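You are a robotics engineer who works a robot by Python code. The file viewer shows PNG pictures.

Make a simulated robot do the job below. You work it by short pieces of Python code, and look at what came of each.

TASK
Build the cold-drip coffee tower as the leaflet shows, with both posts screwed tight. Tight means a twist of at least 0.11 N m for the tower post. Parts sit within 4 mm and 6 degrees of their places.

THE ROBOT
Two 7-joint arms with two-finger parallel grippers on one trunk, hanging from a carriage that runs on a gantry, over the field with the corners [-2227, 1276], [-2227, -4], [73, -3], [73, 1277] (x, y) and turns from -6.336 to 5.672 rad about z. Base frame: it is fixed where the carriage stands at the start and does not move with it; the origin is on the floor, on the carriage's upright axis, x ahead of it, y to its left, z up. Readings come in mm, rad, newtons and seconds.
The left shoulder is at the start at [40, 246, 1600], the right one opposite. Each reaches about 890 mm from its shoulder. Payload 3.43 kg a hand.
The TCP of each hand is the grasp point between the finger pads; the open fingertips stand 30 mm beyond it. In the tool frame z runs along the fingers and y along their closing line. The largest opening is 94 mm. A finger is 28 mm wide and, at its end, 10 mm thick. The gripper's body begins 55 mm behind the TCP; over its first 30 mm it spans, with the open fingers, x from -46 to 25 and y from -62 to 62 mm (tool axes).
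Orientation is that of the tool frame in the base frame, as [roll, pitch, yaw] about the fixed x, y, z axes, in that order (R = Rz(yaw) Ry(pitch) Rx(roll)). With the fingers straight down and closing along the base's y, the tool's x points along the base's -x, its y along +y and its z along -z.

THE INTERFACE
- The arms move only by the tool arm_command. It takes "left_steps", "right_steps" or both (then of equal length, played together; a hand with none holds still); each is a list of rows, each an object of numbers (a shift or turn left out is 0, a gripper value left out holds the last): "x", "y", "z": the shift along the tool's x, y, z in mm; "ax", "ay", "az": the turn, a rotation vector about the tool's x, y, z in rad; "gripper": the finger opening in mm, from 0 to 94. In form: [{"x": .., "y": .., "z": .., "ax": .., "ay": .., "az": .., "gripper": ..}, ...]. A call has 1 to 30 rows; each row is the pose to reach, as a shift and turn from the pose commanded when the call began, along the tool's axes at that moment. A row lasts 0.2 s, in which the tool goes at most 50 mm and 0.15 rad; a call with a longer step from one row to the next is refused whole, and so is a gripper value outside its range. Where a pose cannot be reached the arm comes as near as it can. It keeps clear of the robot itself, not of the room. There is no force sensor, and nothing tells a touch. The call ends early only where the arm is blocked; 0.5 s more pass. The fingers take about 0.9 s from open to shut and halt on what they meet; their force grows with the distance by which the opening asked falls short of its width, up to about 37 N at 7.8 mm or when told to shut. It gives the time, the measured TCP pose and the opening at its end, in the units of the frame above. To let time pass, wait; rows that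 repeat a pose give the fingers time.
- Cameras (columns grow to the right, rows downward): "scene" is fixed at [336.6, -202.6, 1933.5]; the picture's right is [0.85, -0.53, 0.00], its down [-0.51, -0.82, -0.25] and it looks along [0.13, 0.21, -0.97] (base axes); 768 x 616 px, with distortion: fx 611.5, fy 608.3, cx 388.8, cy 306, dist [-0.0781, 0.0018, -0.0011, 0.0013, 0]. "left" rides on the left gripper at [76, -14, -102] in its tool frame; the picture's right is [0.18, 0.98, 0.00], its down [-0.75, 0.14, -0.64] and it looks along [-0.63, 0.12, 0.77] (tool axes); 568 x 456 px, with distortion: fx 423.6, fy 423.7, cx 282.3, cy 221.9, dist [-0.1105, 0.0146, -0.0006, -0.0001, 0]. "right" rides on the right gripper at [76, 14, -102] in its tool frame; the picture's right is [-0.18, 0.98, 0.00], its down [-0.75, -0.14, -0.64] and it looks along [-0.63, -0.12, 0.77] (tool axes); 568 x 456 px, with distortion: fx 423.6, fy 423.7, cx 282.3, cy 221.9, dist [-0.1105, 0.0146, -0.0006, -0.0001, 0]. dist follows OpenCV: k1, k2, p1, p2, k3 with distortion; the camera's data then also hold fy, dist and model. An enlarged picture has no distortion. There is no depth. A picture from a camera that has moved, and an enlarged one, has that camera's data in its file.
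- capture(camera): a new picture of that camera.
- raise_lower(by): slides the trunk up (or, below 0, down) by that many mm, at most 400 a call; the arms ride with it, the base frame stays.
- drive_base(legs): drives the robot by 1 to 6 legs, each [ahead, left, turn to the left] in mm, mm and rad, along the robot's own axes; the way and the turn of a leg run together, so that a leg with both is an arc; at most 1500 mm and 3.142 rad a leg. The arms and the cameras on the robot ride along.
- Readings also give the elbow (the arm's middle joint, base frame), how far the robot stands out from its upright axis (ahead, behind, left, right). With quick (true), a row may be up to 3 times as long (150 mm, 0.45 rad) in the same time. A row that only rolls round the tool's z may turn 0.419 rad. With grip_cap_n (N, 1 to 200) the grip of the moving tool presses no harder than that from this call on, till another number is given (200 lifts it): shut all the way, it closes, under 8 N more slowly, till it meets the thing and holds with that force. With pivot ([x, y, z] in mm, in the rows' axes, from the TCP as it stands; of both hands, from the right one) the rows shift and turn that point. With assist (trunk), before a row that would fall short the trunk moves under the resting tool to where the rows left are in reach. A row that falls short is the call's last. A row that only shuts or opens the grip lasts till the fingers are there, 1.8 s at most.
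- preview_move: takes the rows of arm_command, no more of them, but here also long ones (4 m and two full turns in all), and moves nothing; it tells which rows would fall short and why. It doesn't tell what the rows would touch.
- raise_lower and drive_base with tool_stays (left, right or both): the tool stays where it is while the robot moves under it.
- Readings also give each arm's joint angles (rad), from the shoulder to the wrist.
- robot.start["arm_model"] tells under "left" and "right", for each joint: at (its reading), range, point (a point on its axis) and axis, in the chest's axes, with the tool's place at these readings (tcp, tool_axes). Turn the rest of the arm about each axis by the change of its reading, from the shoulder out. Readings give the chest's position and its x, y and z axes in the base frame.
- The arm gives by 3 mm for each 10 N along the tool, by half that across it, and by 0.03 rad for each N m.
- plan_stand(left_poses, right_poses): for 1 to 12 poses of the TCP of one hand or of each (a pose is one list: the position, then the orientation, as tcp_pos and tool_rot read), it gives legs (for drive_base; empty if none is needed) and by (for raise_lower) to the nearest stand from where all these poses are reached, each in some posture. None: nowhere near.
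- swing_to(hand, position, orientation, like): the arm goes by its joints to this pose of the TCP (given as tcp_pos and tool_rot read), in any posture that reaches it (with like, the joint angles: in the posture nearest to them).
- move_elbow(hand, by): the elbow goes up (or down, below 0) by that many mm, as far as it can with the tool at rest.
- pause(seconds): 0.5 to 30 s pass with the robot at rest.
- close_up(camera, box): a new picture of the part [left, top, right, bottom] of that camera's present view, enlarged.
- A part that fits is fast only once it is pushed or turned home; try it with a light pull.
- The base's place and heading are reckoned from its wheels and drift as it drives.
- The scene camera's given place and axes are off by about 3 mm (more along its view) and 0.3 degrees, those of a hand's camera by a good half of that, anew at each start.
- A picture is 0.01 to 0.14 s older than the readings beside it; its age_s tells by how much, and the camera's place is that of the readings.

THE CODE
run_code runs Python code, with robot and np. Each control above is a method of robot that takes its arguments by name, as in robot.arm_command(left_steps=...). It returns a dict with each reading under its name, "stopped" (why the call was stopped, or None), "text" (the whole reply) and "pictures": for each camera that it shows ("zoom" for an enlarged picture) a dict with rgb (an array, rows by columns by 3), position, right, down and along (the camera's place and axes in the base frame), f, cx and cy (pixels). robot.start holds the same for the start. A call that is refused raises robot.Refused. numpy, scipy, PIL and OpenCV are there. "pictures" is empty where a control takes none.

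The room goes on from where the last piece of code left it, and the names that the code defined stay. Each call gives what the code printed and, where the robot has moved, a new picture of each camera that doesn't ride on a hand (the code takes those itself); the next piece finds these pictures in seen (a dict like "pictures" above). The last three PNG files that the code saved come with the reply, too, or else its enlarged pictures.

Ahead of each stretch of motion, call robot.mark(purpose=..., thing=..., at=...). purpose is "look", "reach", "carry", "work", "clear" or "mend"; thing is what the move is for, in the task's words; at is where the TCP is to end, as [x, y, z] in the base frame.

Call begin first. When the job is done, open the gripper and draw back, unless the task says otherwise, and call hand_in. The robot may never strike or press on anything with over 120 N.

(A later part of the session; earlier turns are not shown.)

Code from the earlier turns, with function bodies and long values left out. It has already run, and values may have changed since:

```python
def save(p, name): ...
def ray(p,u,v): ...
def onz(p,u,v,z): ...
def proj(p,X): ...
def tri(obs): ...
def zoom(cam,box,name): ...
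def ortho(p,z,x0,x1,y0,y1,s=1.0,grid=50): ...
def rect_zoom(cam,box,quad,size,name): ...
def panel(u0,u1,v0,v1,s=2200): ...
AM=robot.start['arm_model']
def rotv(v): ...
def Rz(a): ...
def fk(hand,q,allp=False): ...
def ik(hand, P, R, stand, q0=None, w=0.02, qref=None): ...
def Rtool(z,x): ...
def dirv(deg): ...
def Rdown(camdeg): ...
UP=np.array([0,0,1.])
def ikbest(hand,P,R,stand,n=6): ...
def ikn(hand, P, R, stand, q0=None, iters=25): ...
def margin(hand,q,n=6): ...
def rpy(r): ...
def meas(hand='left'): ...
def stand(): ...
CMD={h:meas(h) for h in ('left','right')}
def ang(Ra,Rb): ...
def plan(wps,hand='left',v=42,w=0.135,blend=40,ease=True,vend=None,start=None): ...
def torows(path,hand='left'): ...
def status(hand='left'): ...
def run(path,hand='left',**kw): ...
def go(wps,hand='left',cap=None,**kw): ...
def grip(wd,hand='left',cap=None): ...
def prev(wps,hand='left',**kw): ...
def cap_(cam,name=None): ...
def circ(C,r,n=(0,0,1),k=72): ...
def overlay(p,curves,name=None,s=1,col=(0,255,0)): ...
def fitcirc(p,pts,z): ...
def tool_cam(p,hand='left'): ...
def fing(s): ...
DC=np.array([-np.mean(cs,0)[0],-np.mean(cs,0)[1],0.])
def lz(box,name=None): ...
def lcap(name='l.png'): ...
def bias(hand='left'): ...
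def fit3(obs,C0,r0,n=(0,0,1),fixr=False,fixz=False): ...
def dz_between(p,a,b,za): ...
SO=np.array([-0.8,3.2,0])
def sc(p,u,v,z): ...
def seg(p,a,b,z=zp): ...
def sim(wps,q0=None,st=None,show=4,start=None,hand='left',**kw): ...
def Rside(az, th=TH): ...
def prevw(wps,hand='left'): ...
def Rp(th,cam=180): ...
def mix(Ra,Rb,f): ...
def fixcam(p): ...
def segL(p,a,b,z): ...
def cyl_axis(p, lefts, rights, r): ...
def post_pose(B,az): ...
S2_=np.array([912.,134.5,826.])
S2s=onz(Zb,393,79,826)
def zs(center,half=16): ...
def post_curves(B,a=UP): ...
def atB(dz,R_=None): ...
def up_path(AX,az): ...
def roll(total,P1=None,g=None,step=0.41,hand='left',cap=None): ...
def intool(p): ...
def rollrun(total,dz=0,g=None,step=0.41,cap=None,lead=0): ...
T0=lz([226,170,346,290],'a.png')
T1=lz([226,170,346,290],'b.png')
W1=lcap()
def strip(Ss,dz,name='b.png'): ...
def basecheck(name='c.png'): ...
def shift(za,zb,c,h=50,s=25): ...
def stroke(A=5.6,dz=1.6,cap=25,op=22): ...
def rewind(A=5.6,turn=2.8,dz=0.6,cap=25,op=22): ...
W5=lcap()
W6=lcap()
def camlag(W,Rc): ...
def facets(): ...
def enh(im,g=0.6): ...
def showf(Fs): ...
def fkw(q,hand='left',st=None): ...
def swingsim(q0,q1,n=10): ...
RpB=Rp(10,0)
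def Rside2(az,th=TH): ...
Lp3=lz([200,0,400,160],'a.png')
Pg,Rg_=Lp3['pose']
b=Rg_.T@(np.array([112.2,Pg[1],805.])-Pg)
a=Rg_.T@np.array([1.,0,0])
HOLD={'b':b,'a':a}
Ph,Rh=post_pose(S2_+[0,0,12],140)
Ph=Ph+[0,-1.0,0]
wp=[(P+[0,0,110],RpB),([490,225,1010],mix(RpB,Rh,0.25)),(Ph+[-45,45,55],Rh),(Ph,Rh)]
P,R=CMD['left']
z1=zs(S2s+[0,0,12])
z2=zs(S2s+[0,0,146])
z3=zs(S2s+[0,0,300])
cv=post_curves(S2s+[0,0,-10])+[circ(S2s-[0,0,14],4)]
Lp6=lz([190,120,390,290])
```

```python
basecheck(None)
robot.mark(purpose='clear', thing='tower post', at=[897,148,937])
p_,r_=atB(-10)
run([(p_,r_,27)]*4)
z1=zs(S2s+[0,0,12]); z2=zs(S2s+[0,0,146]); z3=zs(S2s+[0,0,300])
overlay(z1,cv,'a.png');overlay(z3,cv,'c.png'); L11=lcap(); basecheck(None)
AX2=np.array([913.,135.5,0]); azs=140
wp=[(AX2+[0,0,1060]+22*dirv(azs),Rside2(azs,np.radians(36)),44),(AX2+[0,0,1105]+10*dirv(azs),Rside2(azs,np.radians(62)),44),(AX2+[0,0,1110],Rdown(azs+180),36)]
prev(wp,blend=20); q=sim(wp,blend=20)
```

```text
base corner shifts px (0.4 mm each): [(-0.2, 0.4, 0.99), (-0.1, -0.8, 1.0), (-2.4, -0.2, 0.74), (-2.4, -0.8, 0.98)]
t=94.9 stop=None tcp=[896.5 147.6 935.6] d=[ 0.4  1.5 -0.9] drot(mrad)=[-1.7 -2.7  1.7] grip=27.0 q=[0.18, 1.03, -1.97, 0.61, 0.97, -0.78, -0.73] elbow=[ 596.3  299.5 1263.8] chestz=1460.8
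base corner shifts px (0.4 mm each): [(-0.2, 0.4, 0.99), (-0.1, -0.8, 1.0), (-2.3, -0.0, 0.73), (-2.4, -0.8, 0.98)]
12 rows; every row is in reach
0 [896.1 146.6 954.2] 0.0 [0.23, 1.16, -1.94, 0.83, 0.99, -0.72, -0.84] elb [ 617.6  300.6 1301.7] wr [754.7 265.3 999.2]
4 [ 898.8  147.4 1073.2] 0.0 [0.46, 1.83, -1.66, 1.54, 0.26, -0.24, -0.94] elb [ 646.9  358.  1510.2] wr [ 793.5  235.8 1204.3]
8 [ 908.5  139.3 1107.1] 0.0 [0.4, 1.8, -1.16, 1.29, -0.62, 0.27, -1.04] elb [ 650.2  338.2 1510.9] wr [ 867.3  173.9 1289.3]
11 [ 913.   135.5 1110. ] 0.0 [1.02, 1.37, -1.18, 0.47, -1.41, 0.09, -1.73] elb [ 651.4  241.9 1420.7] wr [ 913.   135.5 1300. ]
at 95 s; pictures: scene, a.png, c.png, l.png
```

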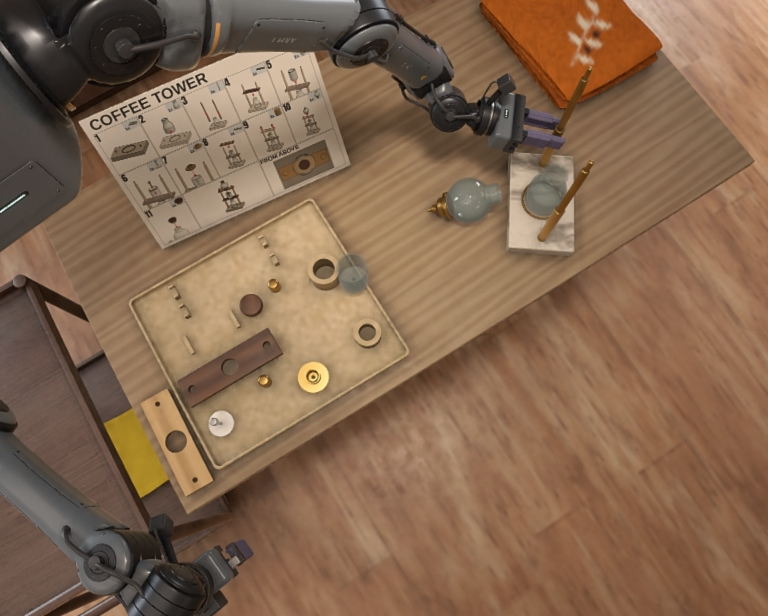

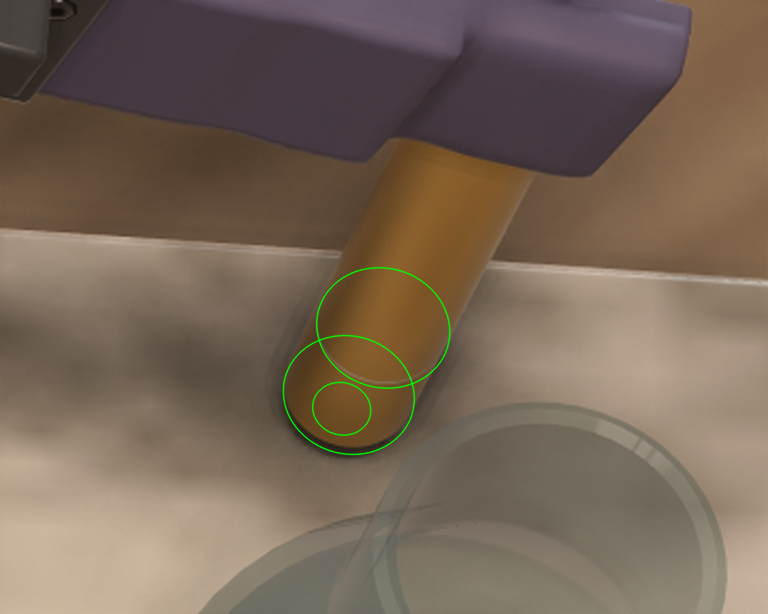

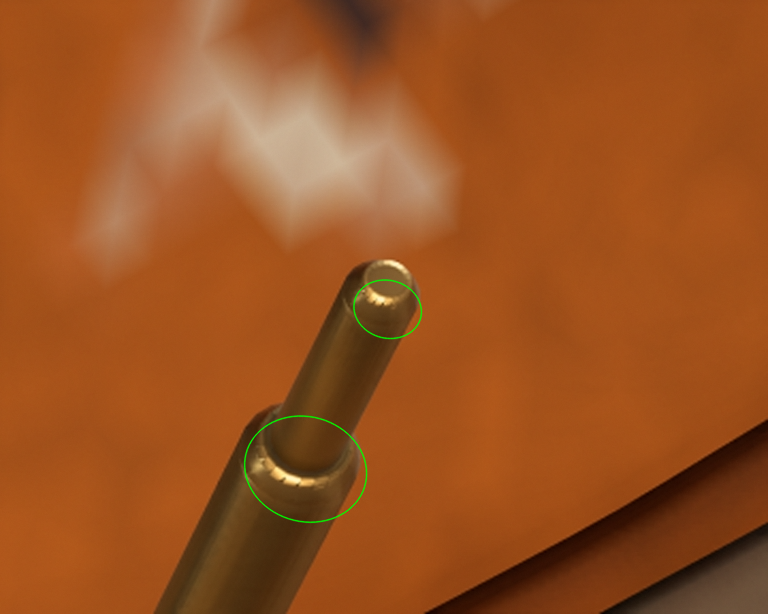

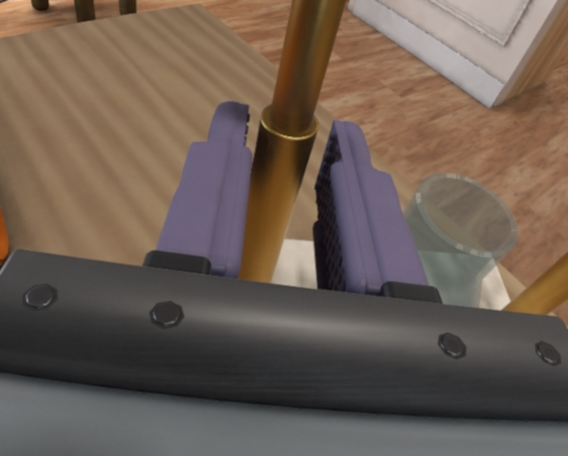

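```python
robot.mark(purpose='reach', thing='tower post', at=[912,135,1095])
AX2=np.array([911.8,134.5,0])
wp=[(AX2+[0,0,1060]+22*dirv(azs),Rside2(azs,np.radians(36)),44),(AX2+[0,0,1105]+10*dirv(azs),Rside2(azs,np.radians(62)),44),(AX2+[0,0,1110],Rdown(azs+180),36)]
go(wp,blend=20)
L12=lcap(); Lt2=lz([226,150,346,250],'a.png'); Lt3=lz([240,0,335,76],'b.png')
```

```text
t=97.8 stop=None tcp=[ 911.1  135.3 1109.9] d=[-0.7  0.8 -0.1] drot(mrad)=[-7.   1.9  3.1] grip=36.0 q=[0.83, 1.37, -0.83, 0.46, -1.45, -0.06, -1.78] elbow=[ 652.1  247.3 1412.3] chestz=1460.0
at 98 s; pictures: scene, l.png, a.png, b.png
```

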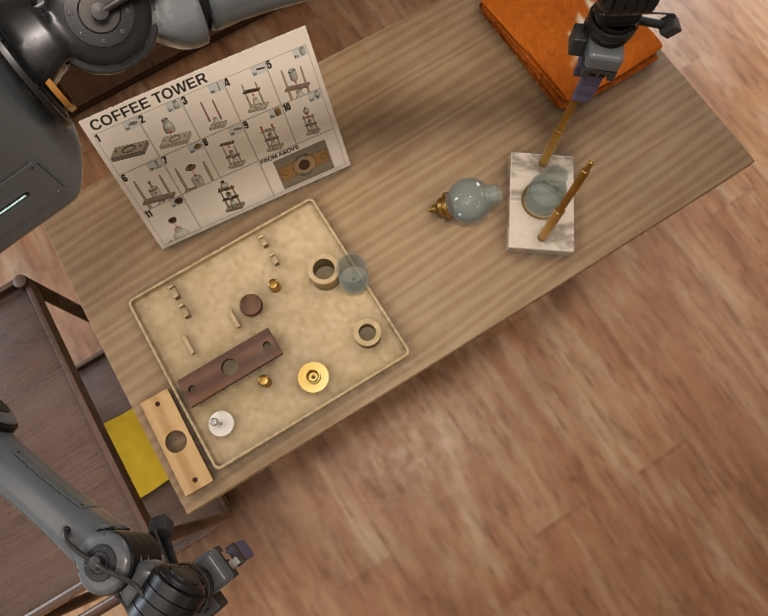

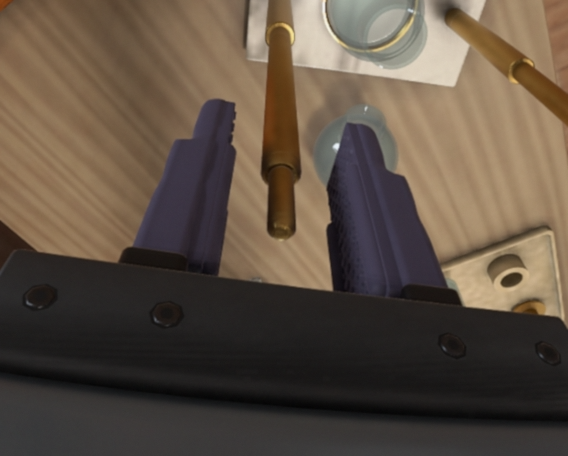

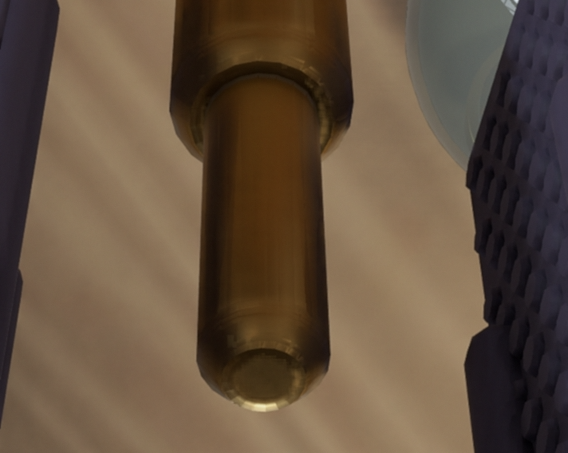

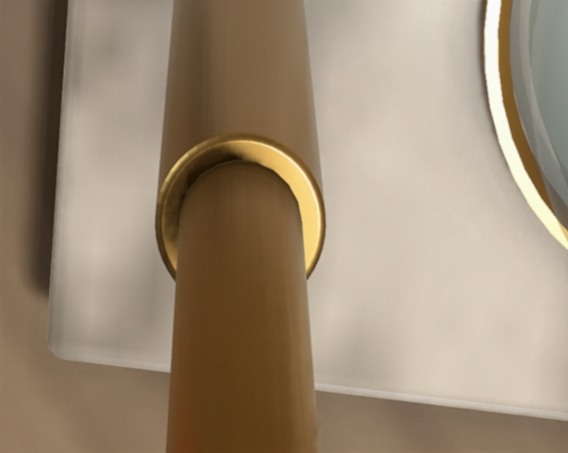

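```python
rollrun(-4.5)
Lt5=lz([226,150,346,250],'a.png'); Lt6=lz([240,0,335,76],'b.png')
```

```text
t=100.5 stop=None tcp=[ 912.1  135.2 1110.6] d=[0.3 0.7 0.6] drot(mrad)=[-0.8  1.9  9.3] grip=36.0 q=[0.82, 1.33, -0.7, 0.37, -1.47, -0.19, 2.65] elbow=[ 649.5  237.8 1411. ] chestz=1462.3
at 100 s; pictures: scene, a.png, b.png
```

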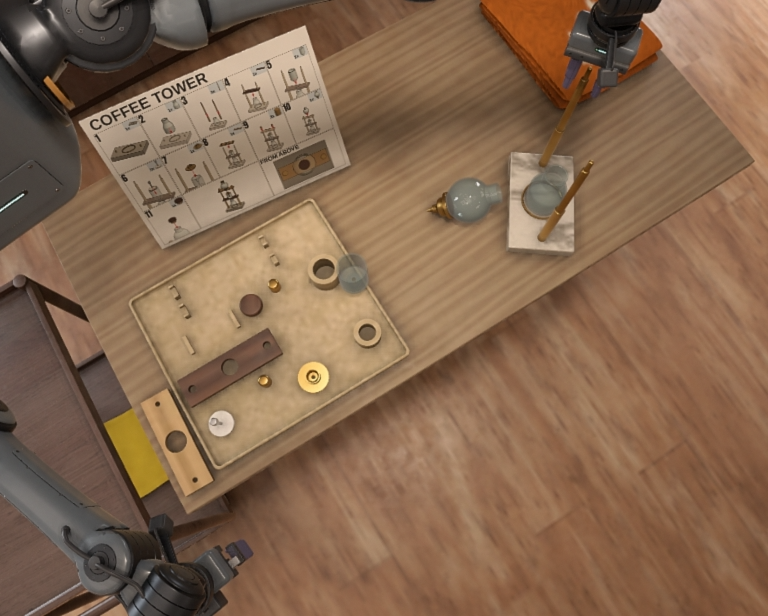

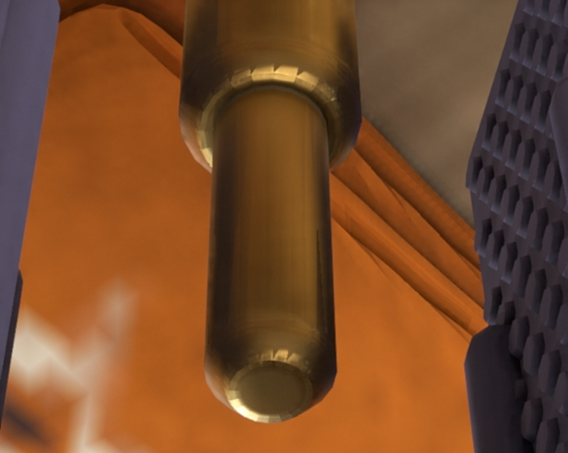

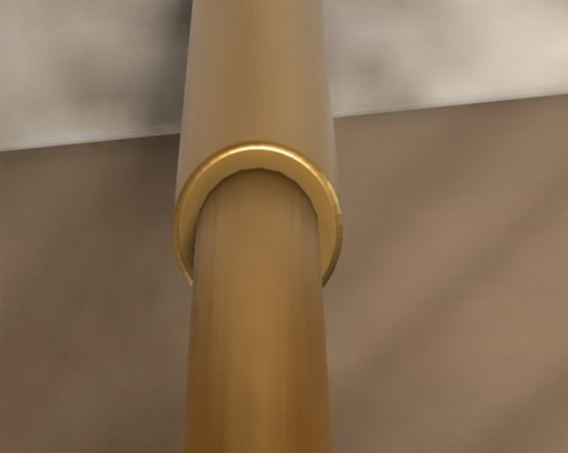

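```python
print('gripped tip',np.round(onz(intool(T0),280,403,-31.5),2).tolist(),np.round(onz(intool(T1),279,401,-31.5),2).tolist())
for z in (-16,-17,-18):
    t1=onz(intool(Lt2),263,379,z); t2=onz(intool(Lt5),270,391,z)
    print(z,np.round(t1,2).tolist(),np.round(t2,2).tolist(),np.round(Rz(4.5)@t1,2).tolist())
print(tri([(Lt2,263,379),(Lt5,270,391)]))
```

```text
gripped tip [-0.57, -0.42, -31.5] [-0.39, -0.52, -31.5]
-16 [-0.34, -1.37, -16.0] [-1.21, -0.78, -16.0] [-1.27, 0.62, -16.0]
-17 [0.54, -1.53, -17.0] [-0.33, -0.95, -17.0] [-1.61, -0.2, -17.0]
-18 [1.41, -1.69, -18.0] [0.55, -1.11, -18.0] [-1.95, -1.02, -18.0]
(array([ 914.3,  136. , 1127.1]), [1.0, 1.0])
at 100 s; pictures: none, as the robot has not moved
```

```python
DC=DC+[0,0.45,0]
P,R=CMD['left']
go([(P+R@np.array([-0.8,-0.3,15]),R,24)],v=10,ease=False)
grip(0,cap=25)
S_cur=S2s
zaA,zbA=strip(S2s,-10)
robot.mark(purpose='work', thing='tower post', at=[912,135,1089])
rollrun(5.45,dz=1.8)
zaB,zbB=strip(S2s,-10); print('step',shift(zbA,zbB,(330,440)),'bottom',shift(zaA,zaB,(335,415))); basecheck(None)
stroke(A=5.55,dz=1.2)
zaC,zbC=strip(S2s,-10); print('step',shift(zbB,zbC,(330,440)),'bottom',shift(zaB,zaC,(335,415))); basecheck(None)
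W=lcap()
```

```text
t=101.5 stop=None tcp=[ 912.1  137.  1095.6] d=[-0.5  2.2  0.6] drot(mrad)=[-1.4  2.7 -0.7] grip=24.3 q=[0.9, 1.3, -0.84, 0.32, -1.44, -0.12, 2.62] elbow=[ 649.3  228.4 1406.3] chestz=1458.1
t=103.3 stop=None tcp=[ 912.3  136.7 1095.5] d=[-0.3  1.9  0.5] drot(mrad)=[-1.4  2.7 -0.7] grip=12.8 q=[0.9, 1.3, -0.84, 0.32, -1.44, -0.12, 2.62] elbow=[ 650.2  227.5 1404. ] chestz=1458.1
t=106.5 stop=None tcp=[ 912.1  136.  1095.5] d=[-0.5  1.2  2.3] drot(mrad)=[ 1.1  1.5 -0.9] grip=12.8 q=[1.46, 1.42, -2.0, 0.66, -1.21, 0.4, -2.44] elbow=[ 654.4  253.7 1436.9] chestz=1457.5
step (-1.7, 4.0, 0.99) bottom (-1.6, 2.8, 0.96)
base corner shifts px (0.4 mm each): [(-0.3, 0.4, 0.99), (-0.2, -0.8, 1.0), (-1.9, 0.1, 0.99), (-2.4, -0.8, 0.97)]
t=114.8 stop=None tcp=[ 912.6  137.8 1092.4] d=[-0.   3.   0.4] drot(mrad)=[ 0.1  1.6 -0.9] grip=12.9 q=[1.52, 1.41, -2.12, 0.68, -1.16, 0.44, -2.4] elbow=[ 659.3  251.9 1438.5] chestz=1460.4
step (-3.8, 5.1, 0.99) bottom (-1.7, 2.9, 0.97)
base corner shifts px (0.4 mm each): [(-0.4, 0.4, 0.99), (-0.2, -0.7, 1.0), (-2.0, 0.1, 0.99), (-2.4, -0.8, 0.98)]
at 115 s; pictures: scene, b.png, l.png
```

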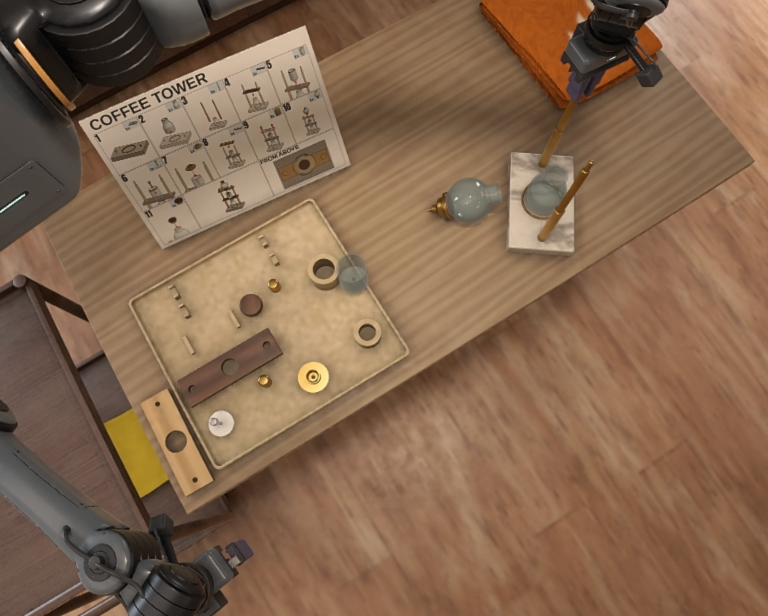

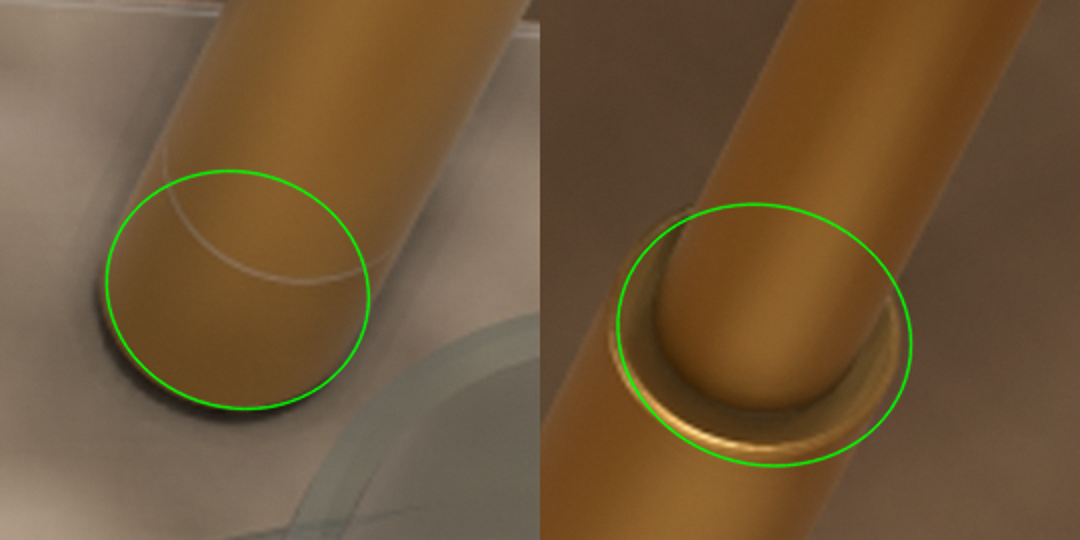

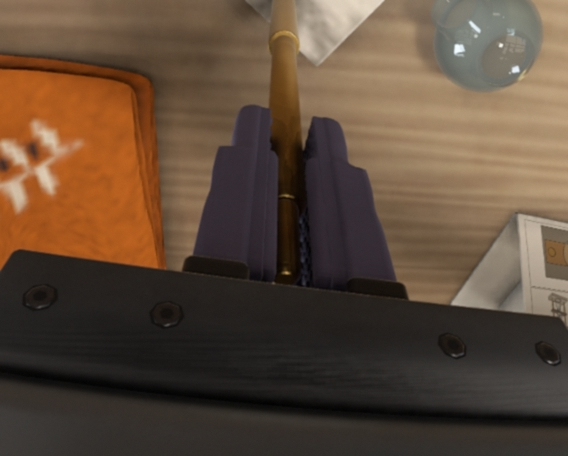

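```python
stroke(A=5.55,dz=1.1)
zaD,zbD=strip(S2s,-14); print('step',shift(zbC,zbD,(328,443)),'bottom',shift(zaC,zaD,(335,415))); basecheck(None)
stroke(A=5.55,dz=1.1)
zaE,zbE=strip(S2s,-14); print('step',shift(zbD,zbE,(325,447)),'bottom',shift(zaD,zaE,(335,415))); basecheck(None)
```

```text
t=123.2 stop=None tcp=[ 912.8  136.3 1091.4] d=[0.2 1.5 0.5] drot(mrad)=[-1.  -0.5 -4.9] grip=12.9 q=[1.43, 1.41, -2.0, 0.66, -1.18, 0.42, -2.43] elbow=[ 654.   248.7 1436.6] chestz=1461.3
step (-3.1, 4.3, 0.99) bottom (-2.0, 2.4, 0.94)
base corner shifts px (0.4 mm each): [(-0.4, 0.4, 0.99), (-0.1, -0.7, 1.0), (-1.9, 0.2, 0.99), (-2.3, -0.8, 0.98)]
t=131.1 stop=None tcp=[ 913.7  135.  1090. ] d=[1.1 0.2 0.2] drot(mrad)=[ 0.9 -1.7  0.1] grip=12.9 q=[1.54, 1.41, -2.15, 0.69, -1.15, 0.46, -2.38] elbow=[ 657.1  251.4 1439.5] chestz=1460.8
step (-2.5, 5.1, 0.99) bottom (-0.9, 1.7, 0.93)
base corner shifts px (0.4 mm each): [(-0.4, 0.4, 0.99), (-0.1, -0.7, 1.0), (-2.1, 0.2, 0.99), (-2.3, -0.8, 0.97)]
at 131 s; pictures: scene, b.png
```

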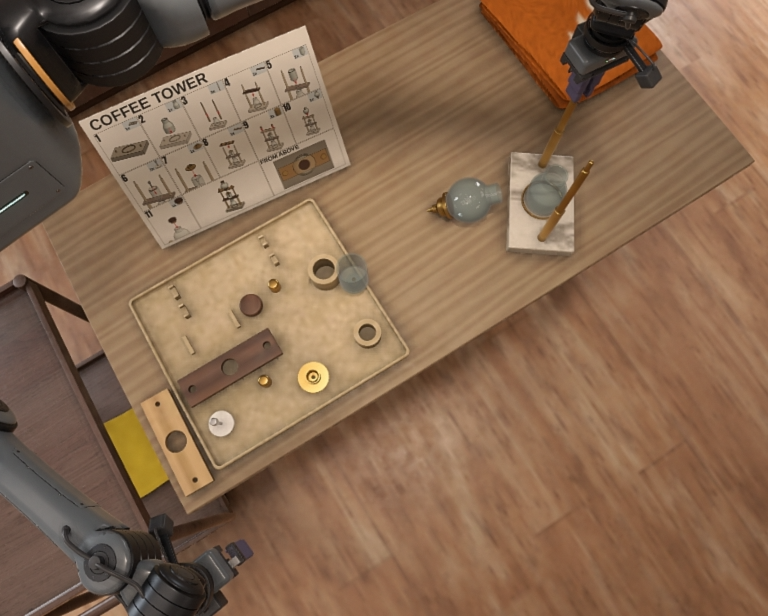

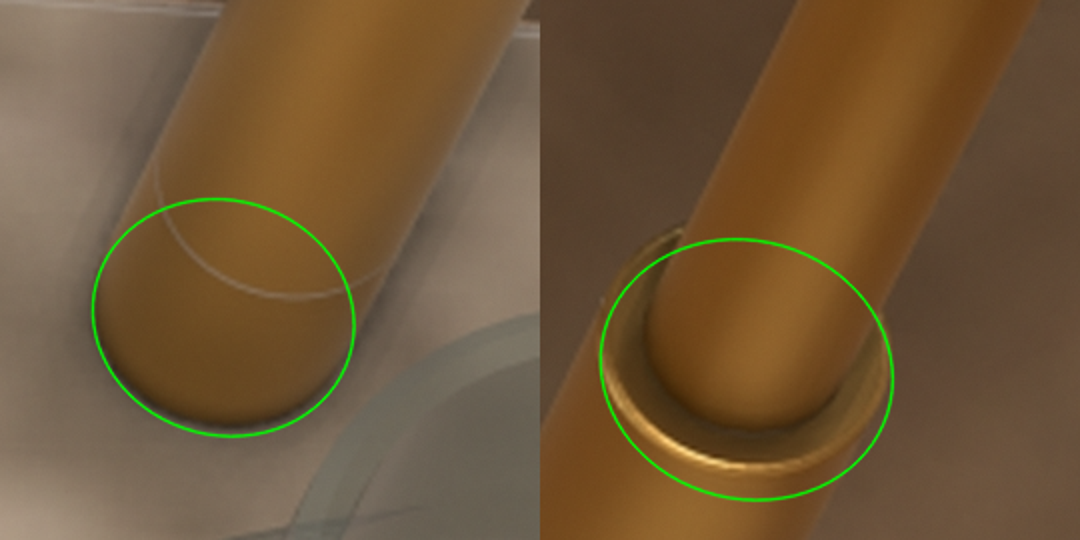

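```python
rewind(A=5.3,turn=0,dz=0,cap=200)
F4=facets()
rollrun(2.75,dz=0.5,step=0.35)
F5=facets(); print(camlag(F5[0],CMD['left'][1]))
zaF,zbF=strip(S2s,-14); basecheck(None)
print('step',shift(zbE,zbF,(322,450)),'bottom',shift(zaE,zaF,(335,415)))
showf([F4,F5])
```

```text
t=135.4 stop=None tcp=[ 912.8  136.6 1089.5] d=[ 0.2  1.8 -0.3] drot(mrad)=[2.8 0.4 1.3] grip=12.7 q=[1.02, 1.35, -1.3, 0.45, -1.35, 0.18, 2.65] elbow=[ 650.   235.2 1412.4] chestz=1459.3
t=137.5 stop=None tcp=[ 912.4  135.9 1088.3] d=[-0.2  1.1 -1. ] drot(mrad)=[-2.4 -1.4  2.1] grip=12.7 q=[1.23, 1.4, -1.7, 0.6, -1.25, 0.35, 0.04] elbow=[ 651.3  249.5 1427.4] chestz=1459.3
[-0.1 -1.4  0.9]
base corner shifts px (0.4 mm each): [(-0.4, 0.4, 0.99), (-0.1, -0.8, 1.0), (-2.0, 0.1, 0.99), (-2.3, -0.8, 0.98)]
step (-1.0, 2.0, 1.0) bottom (-0.3, 0.8, 0.96)
at 137 s; pictures: scene, b.png, a.png
```

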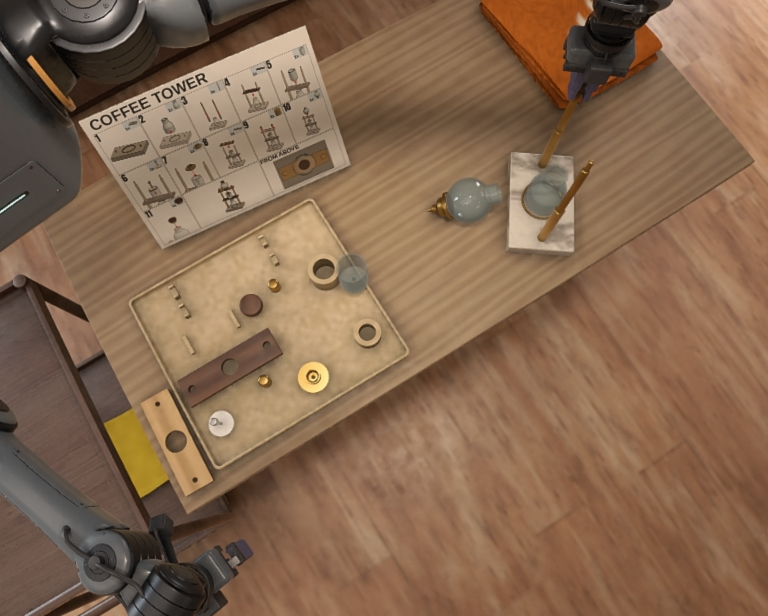

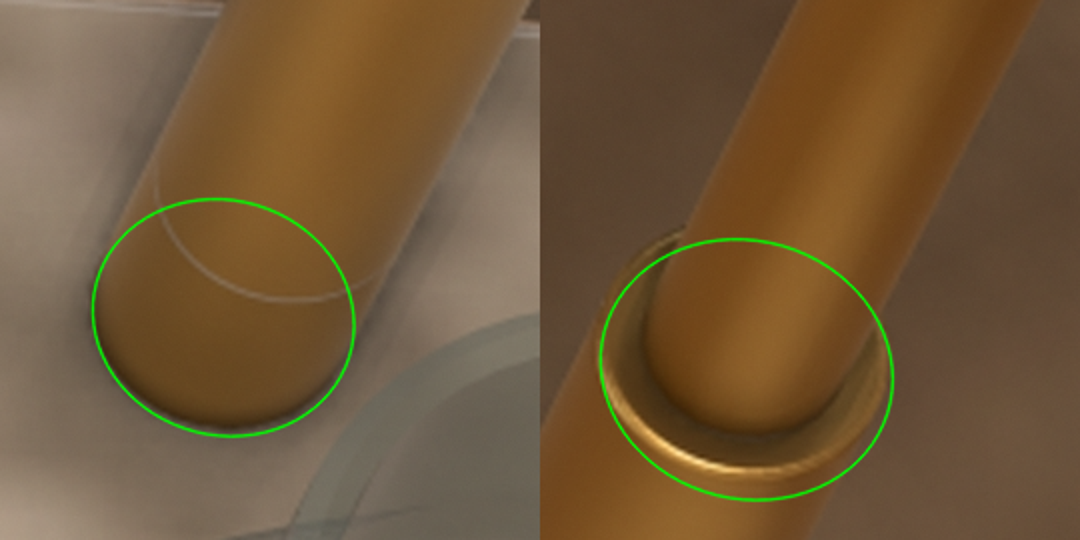

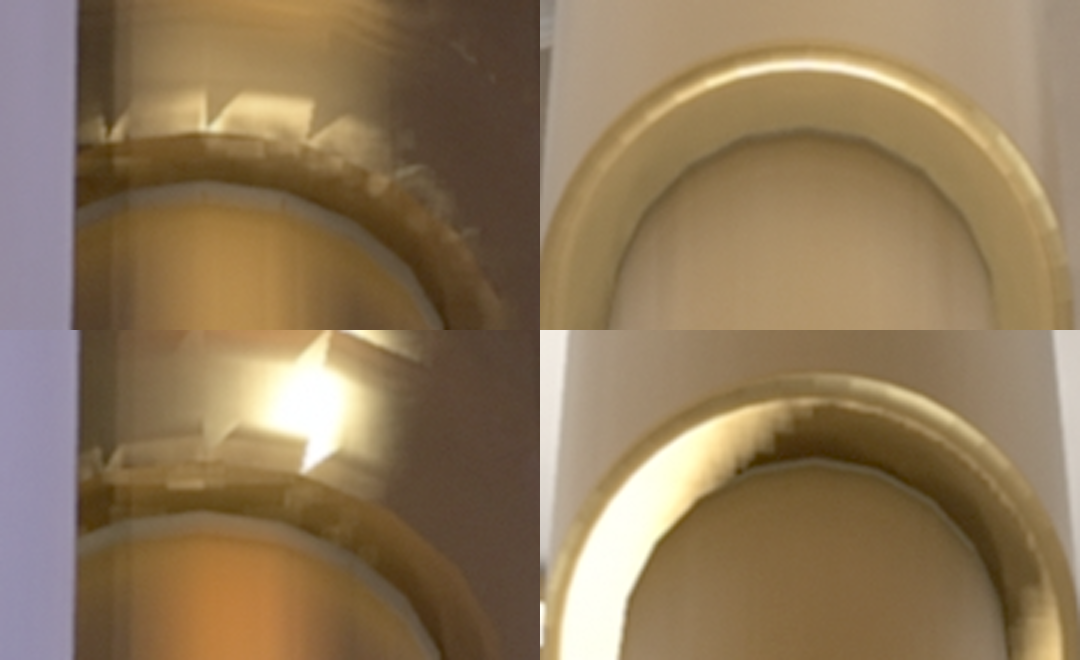

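```python
rollrun(1.4,dz=0.2,step=0.28)
F6=facets(); print(camlag(F6[0],CMD['left'][1]))
rollrun(0.13,dz=0)
F7=facets(); print(camlag(F7[0],CMD['left'][1]))
basecheck(None); showf([F5,F6,F7])
```

```text
t=139.4 stop=None tcp=[ 912.6  136.1 1088.2] d=[-0.   1.3 -0.9] drot(mrad)=[-0.4  2.5  0.1] grip=12.7 q=[1.45, 1.4, -2.04, 0.65, -1.17, 0.44, -1.27] elbow=[ 653.7  244.2 1434. ] chestz=1459.0
[-0.1  0.8  0.8]
t=140.0 stop=None tcp=[ 912.4  136.2 1088.2] d=[-0.2  1.4 -0.9] drot(mrad)=[-0.4  3.9  9.1] grip=12.8 q=[1.46, 1.4, -2.05, 0.65, -1.17, 0.44, -1.39] elbow=[ 653.7  244.2 1434. ] chestz=1459.1
[-0.5  1.8 13. ]
base corner shifts px (0.4 mm each): [(-0.3, 0.4, 0.99), (-0.1, -0.7, 1.0), (-2.0, 0.2, 0.98), (-2.3, -0.8, 0.98)]
at 140 s; pictures: scene, a.png
```

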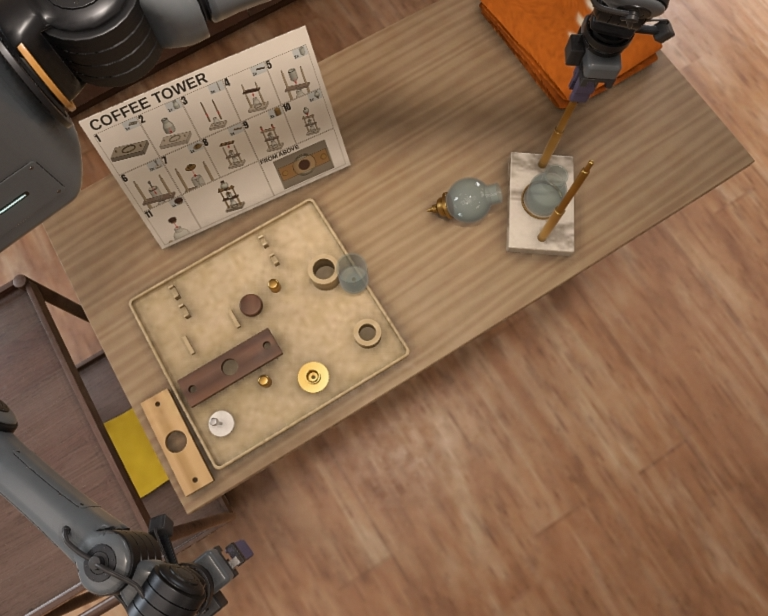

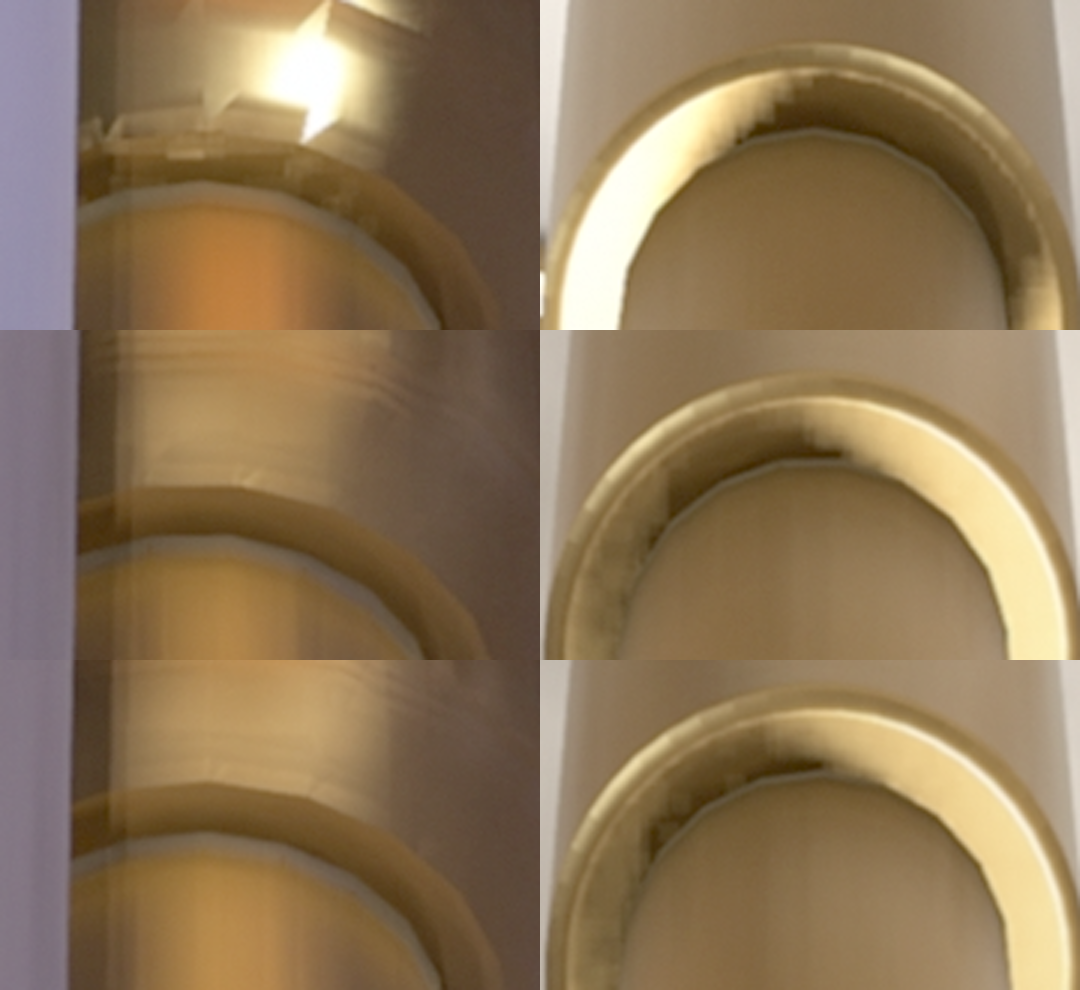

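```python
Zd=zoom('scene',[166,316,294,418],'a.png')
Zh=zoom('scene',[560,0,688,102],'b.png')
Zk=zoom('scene',[20,330,260,522],'c.png')
```

```text
at 140 s; pictures: a.png, b.png, c.png
```

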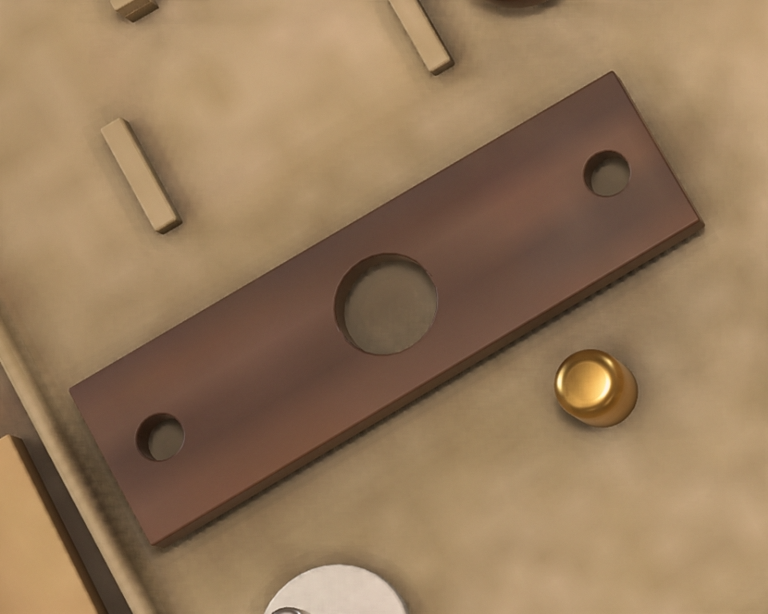

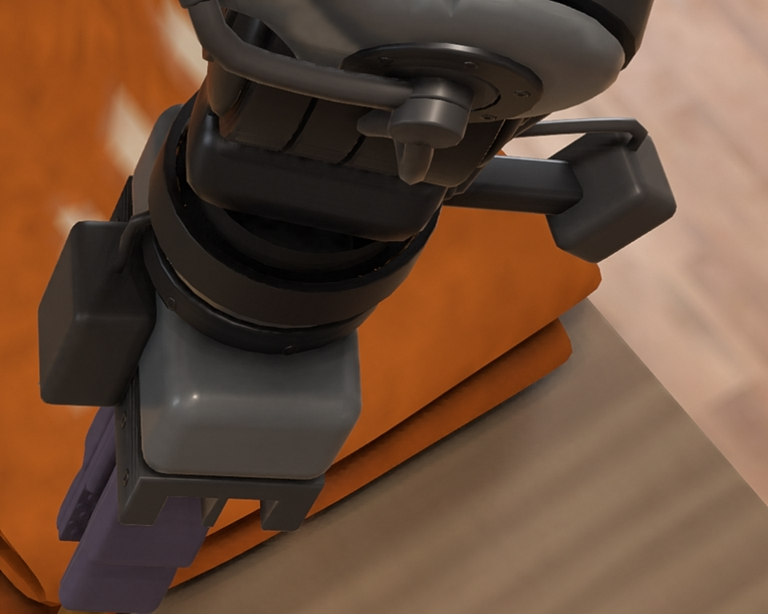

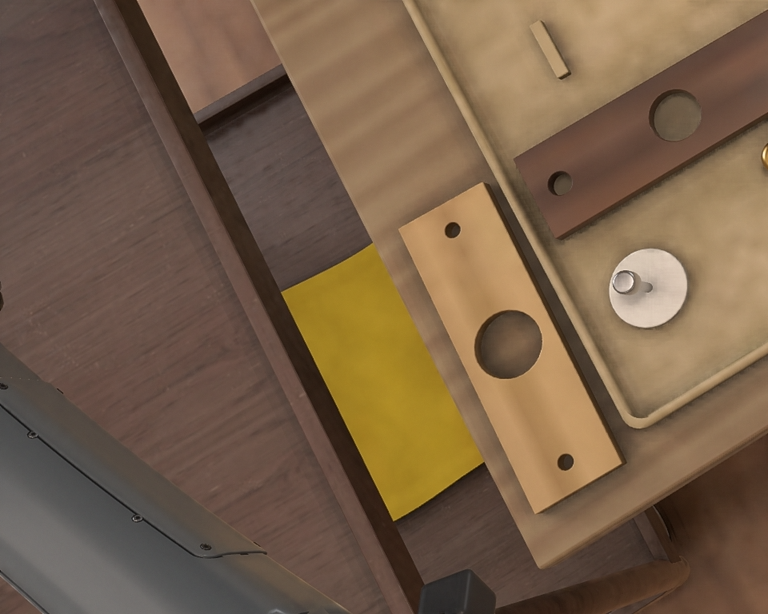

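```python
for z in (800,805):
    h1=fitcirc(Zd,[(136,437),(160,412),(185,437),(160,461),(143,420),(178,454)],z); h2=fitcirc(Zd,[(583,173),(606,150),(631,173),(607,197),(590,157),(624,190)],z); hc=fitcirc(Zd,[(334,305),(386,253),(438,303),(386,355),(350,268),(423,340)],z)
    print(z,h1,h2,hc,np.linalg.norm(h1[0]-h2[0]))
    print([onz(Zd,*c,z) for c in ((69,388),(612,71),(703,221),(152,544))])
print('thick',dz_between(Zd,(152,544),(160,546),803),dz_between(Zd,(703,221),(704,230),803),'rest',dz_between(Zd,(160,232),(166,235),793),dz_between(Zd,(452,61),(454,68),793))
Pm,Rm=meas()
def toolpt(u,v,zt):
    o,w=ray(Zh,u,v); o=o+SO; o=Rm.T@(o-Pm); w=Rm.T@w; return o+w*(zt-o[2])/w[2]
for zt in (-90,-100,-110,-120): print(zt,[toolpt(u,v,zt) for u,v in ((677,205),(598,263),(552,235),(645,135))])
print('motor',[toolpt(40,400,-55),toolpt(72,222,-95)])
# cart edge
for z in (700,800,900): print(z,onz(Zk,283,292,z),onz(Zk,395,520,z),onz(Zk,130,0,z))
print('table edge',onz(Zk,251,0,782),onz(Zk,540,567,782))
```

```text
800 (array([ 94.8, 104.1, 800. ]), 7.83, 0.24) (array([255.5, 103.3, 800. ]), 7.77, 0.11) (array([175.2, 103.6, 800. ]), 16.63, 0.36) 160.66103399204593
[array([ 77.3, 133.2, 800. ]), array([273.3, 131.9, 800. ]), array([274.1,  73.4, 800. ]), array([ 77.1,  75.6, 800. ])]
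805 (array([ 95.9, 102.8, 805. ]), 7.8, 0.24) (array([255.9, 101.9, 805. ]), 7.73, 0.11) (array([175.9, 102.2, 805. ]), 16.56, 0.36) 159.95233953244337
[array([ 78.4, 131.7, 805. ]), array([273.6, 130.4, 805. ]), array([274.3,  72.2, 805. ]), array([ 78.2,  74.4, 805. ])]
thick (np.float64(-7.9), np.float64(0.06)) (np.float64(-9.6), np.float64(1.75)) rest (np.float64(-6.0), np.float64(0.08)) (np.float64(-6.4), np.float64(1.22))
-90 [array([114.8, -34.7, -90. ]), array([ 93. , -15.4, -90. ]), array([ 81.4, -23.3, -90. ]), array([107.7, -56.1, -90. ])]
-100 [array([ 109.6,  -26.1, -100. ]), array([  88.1,   -7.1, -100. ]), array([  76.6,  -14.8, -100. ]), array([ 102.5,  -47.2, -100. ])]
-110 [array([ 104.4,  -17.5, -110. ]), array([  83.1,    1.3, -110. ]), array([  71.8,   -6.4, -110. ]), array([  97.4,  -38.4, -110. ])]
-120 [array([  99.2,   -9. , -120. ]), array([  78.2,    9.6, -120. ]), array([  67.1,    2. , -120. ]), array([  92.3,  -29.5, -120. ])]
motor [array([-43.5,   8.8, -55. ]), array([-46.3, -15.1, -95. ])]
700 [-115.6  164.2  700. ] [-116.3   -5.3  700. ] [-120.3  400.6  700. ]
800 [-78.9 134.5 800. ] [-79.5 -21.3 800. ] [-83.2 351.7 800. ]
900 [-42.3 104.7 900. ] [-42.8 -37.3 900. ] [-46.2 302.8 900. ]
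table edge [-23.8 319.2 782. ] [-24.6 -88.4 782. ]
at 140 s; pictures: none, as the robot has not moved
```

```python
Zk1=zoom('scene',[110,470,270,598],'a.png'); Zk2=zoom('scene',[0,260,160,388],'b.png')
print(toolpt(598,263,-98))
for w in (W1,W5,W6,L12): 
    print(np.round(proj(w,[[-80,130,800],[-80,-100,800]]),0).tolist())
```

```text
[ 89.   -8.7 -98. ]
[[-92.0, 347.0], [21.0, 395.0]]
[[-67.0, 365.0], [45.0, 408.0]]
[[431.0, 428.0], [538.0, 400.0]]
[[495.0, 420.0], [597.0, 391.0]]
at 140 s; pictures: a.png, b.png
```

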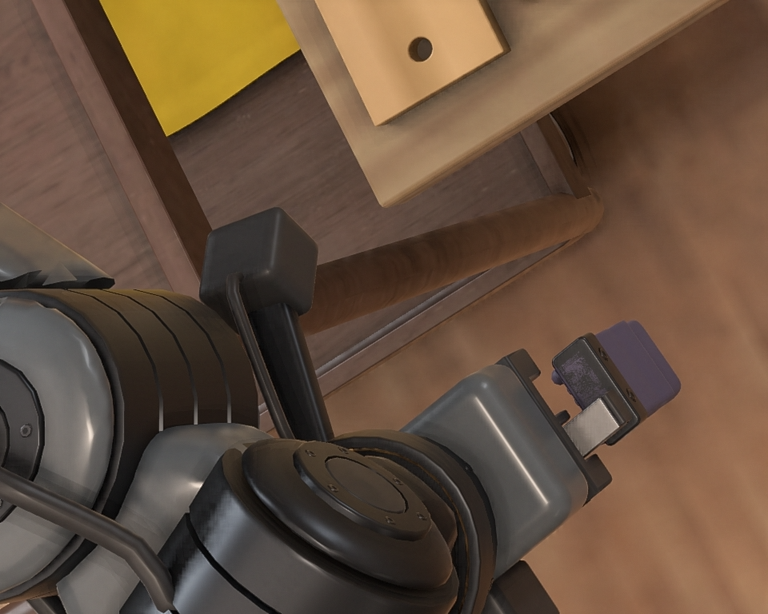

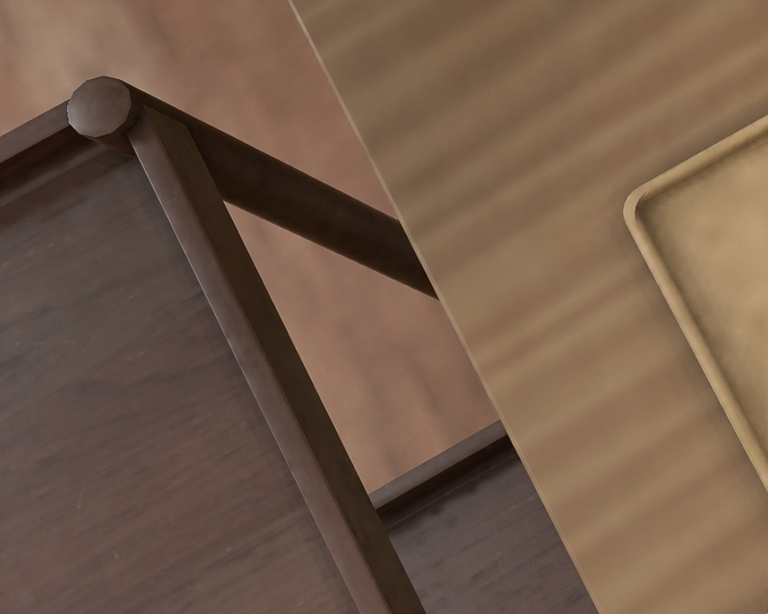

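```python
for zl in (100,180,260):
    B=onz(Zk1,585,212,zl)
    o,w=ray(Zk2,100,106); t=(B[0]-o[0])/w[0]; print(zl,B,'leg top',o+t*w, 'rail', (lambda o,w:o+w*(B[0]-o[0])/w[0])(*ray(Zk2,270,380)))
def Rend(az,phi,camtop=True):  # tool points toward azimuth az, phi from the vertical
    p=np.radians(phi); return Rtool(dirv(az)*np.sin(p)-UP*np.cos(p), UP if camtop else -UP)
st=stand()
def allsol(P,R,n=40,hand='left',st=None):
    st=stand() if st is None else st
    rg=np.array(AM[hand]['range']); rs=np.random.RandomState(1); out=[]
    for k in range(n):
        q,e,pts=ikn(hand,P,R,st,rg[:,0]+(rg[:,1]-rg[:,0])*(0.1+0.8*rs.rand(7)),iters=6)
        if e<1 and all(np.abs(q-o[0]).max()>0.5 for o in out): out.append((q,pts))
    for q,pts in sorted(out,key=lambda o:o[0][2]): print('   ',np.round(q,2).tolist(),'m',round(margin(hand,q,7),2),'elb',pts[3],'wr',pts[5])
A1=np.array([818.2,6.3,0]); u=dirv(53.8)
for top,phi in ((True,50),(False,45)):
    R=Rend(0,phi,top); print('pick',top); allsol([75,106,815],R,25)
    R=Rend(53.8,phi,top)
    for z in (1150,966): print('place',top,z); allsol(A1-20*u+[0,0,z],R,25)
```

```text
100 [-130.4  -94.2  100. ] leg top [-130.4  517.   741.4] rail [-130.4  375.   705.6]
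180 [-110.   -98.9  180. ] leg top [-110.   485.6  793.4] rail [-110.   349.8  759.2]
260 [ -89.6 -103.7  260. ] leg top [-89.6 454.2 845.4] rail [-89.6 324.6 812.8]
pick True
    [0.22, -0.32, -1.66, 0.63, 0.52, -1.85, -0.71] m 0.08 elb [ 189.6  209.  1154.7] wr [-70.6 106.  937.1]
    [0.23, -0.27, -1.47, 0.73, -0.1, -1.87, -0.19] m 0.13 elb [ 206.3  201.8 1150.2] wr [-70.6 106.  937.1]
place True 1150
    [1.35, 0.15, 1.61, 0.99, 1.15, 0.65, 2.75] m 0.25 elb [ 435.8  -20.3 1386.3] wr [ 720.4 -127.3 1272.1]
    [1.73, 0.22, 2.43, 1.21, -0.22, 0.9, 1.76] m 0.14 elb [ 450.7  -21.5 1487.6] wr [ 720.4 -127.3 1272.1]
place True 966
    [0.75, 0.67, -0.44, 0.34, -0.6, -1.49, -0.48] m 0.31 elb [ 541.1  109.1 1277.3] wr [ 720.4 -127.3 1088.1]
    [0.67, 0.55, -0.37, 0.36, 0.58, -1.5, -1.55] m 0.33 elb [ 509.1  106.1 1246.5] wr [ 720.4 -127.3 1088.1]
    [1.12, 0.41, 2.32, 0.46, 0.47, 1.07, 2.54] m 0.25 elb [ 503.1   47.6 1309.1] wr [ 720.4 -127.3 1088.1]
pick False
    [0.21, -0.31, -1.71, 0.66, 0.85, -1.82, 2.14] m 0.09 elb [ 193.2  214.1 1151.9] wr [-59.3 106.  949.4]
    [0.22, -0.2, -1.54, 0.87, 0.18, -1.85, 2.71] m 0.15 elb [ 230.1  206.5 1141.3] wr [-59.3 106.  949.4]
    [0.23, -0.27, -1.28, 0.72, -0.73, -1.84, -2.82] m 0.13 elb [ 207.9  195.1 1151.6] wr [-59.3 106.  949.4]
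place False 1150
    [1.33, 0.17, 1.52, 0.98, 1.26, 0.49, -0.34] m 0.2 elb [ 442.8  -16.4 1381.3] wr [ 727.  -118.2 1284.4]
    [1.76, 0.22, 2.36, 1.25, -0.02, 0.86, -1.27] m 0.21 elb [ 451.8  -19.8 1498.8] wr [ 727.  -118.2 1284.4]
place False 966
    [0.53, 0.62, -0.24, 0.61, 0.42, -1.59, 1.7] m 0.42 elb [ 525.9  145.9 1232. ] wr [ 727.  -118.2 1100.4]
    [0.52, 0.68, -0.17, 0.65, -0.3, -1.6, 2.34] m 0.41 elb [ 544.9  156.8 1243.8] wr [ 727.  -118.3 1100.4]
    [1.23, 0.37, 2.43, 0.66, 0.23, 0.95, -0.86] m 0.13 elb [ 492.4   27.  1332.9] wr [ 727.  -118.2 1100.4]
at 140 s; pictures: none, as the robot has not moved
```

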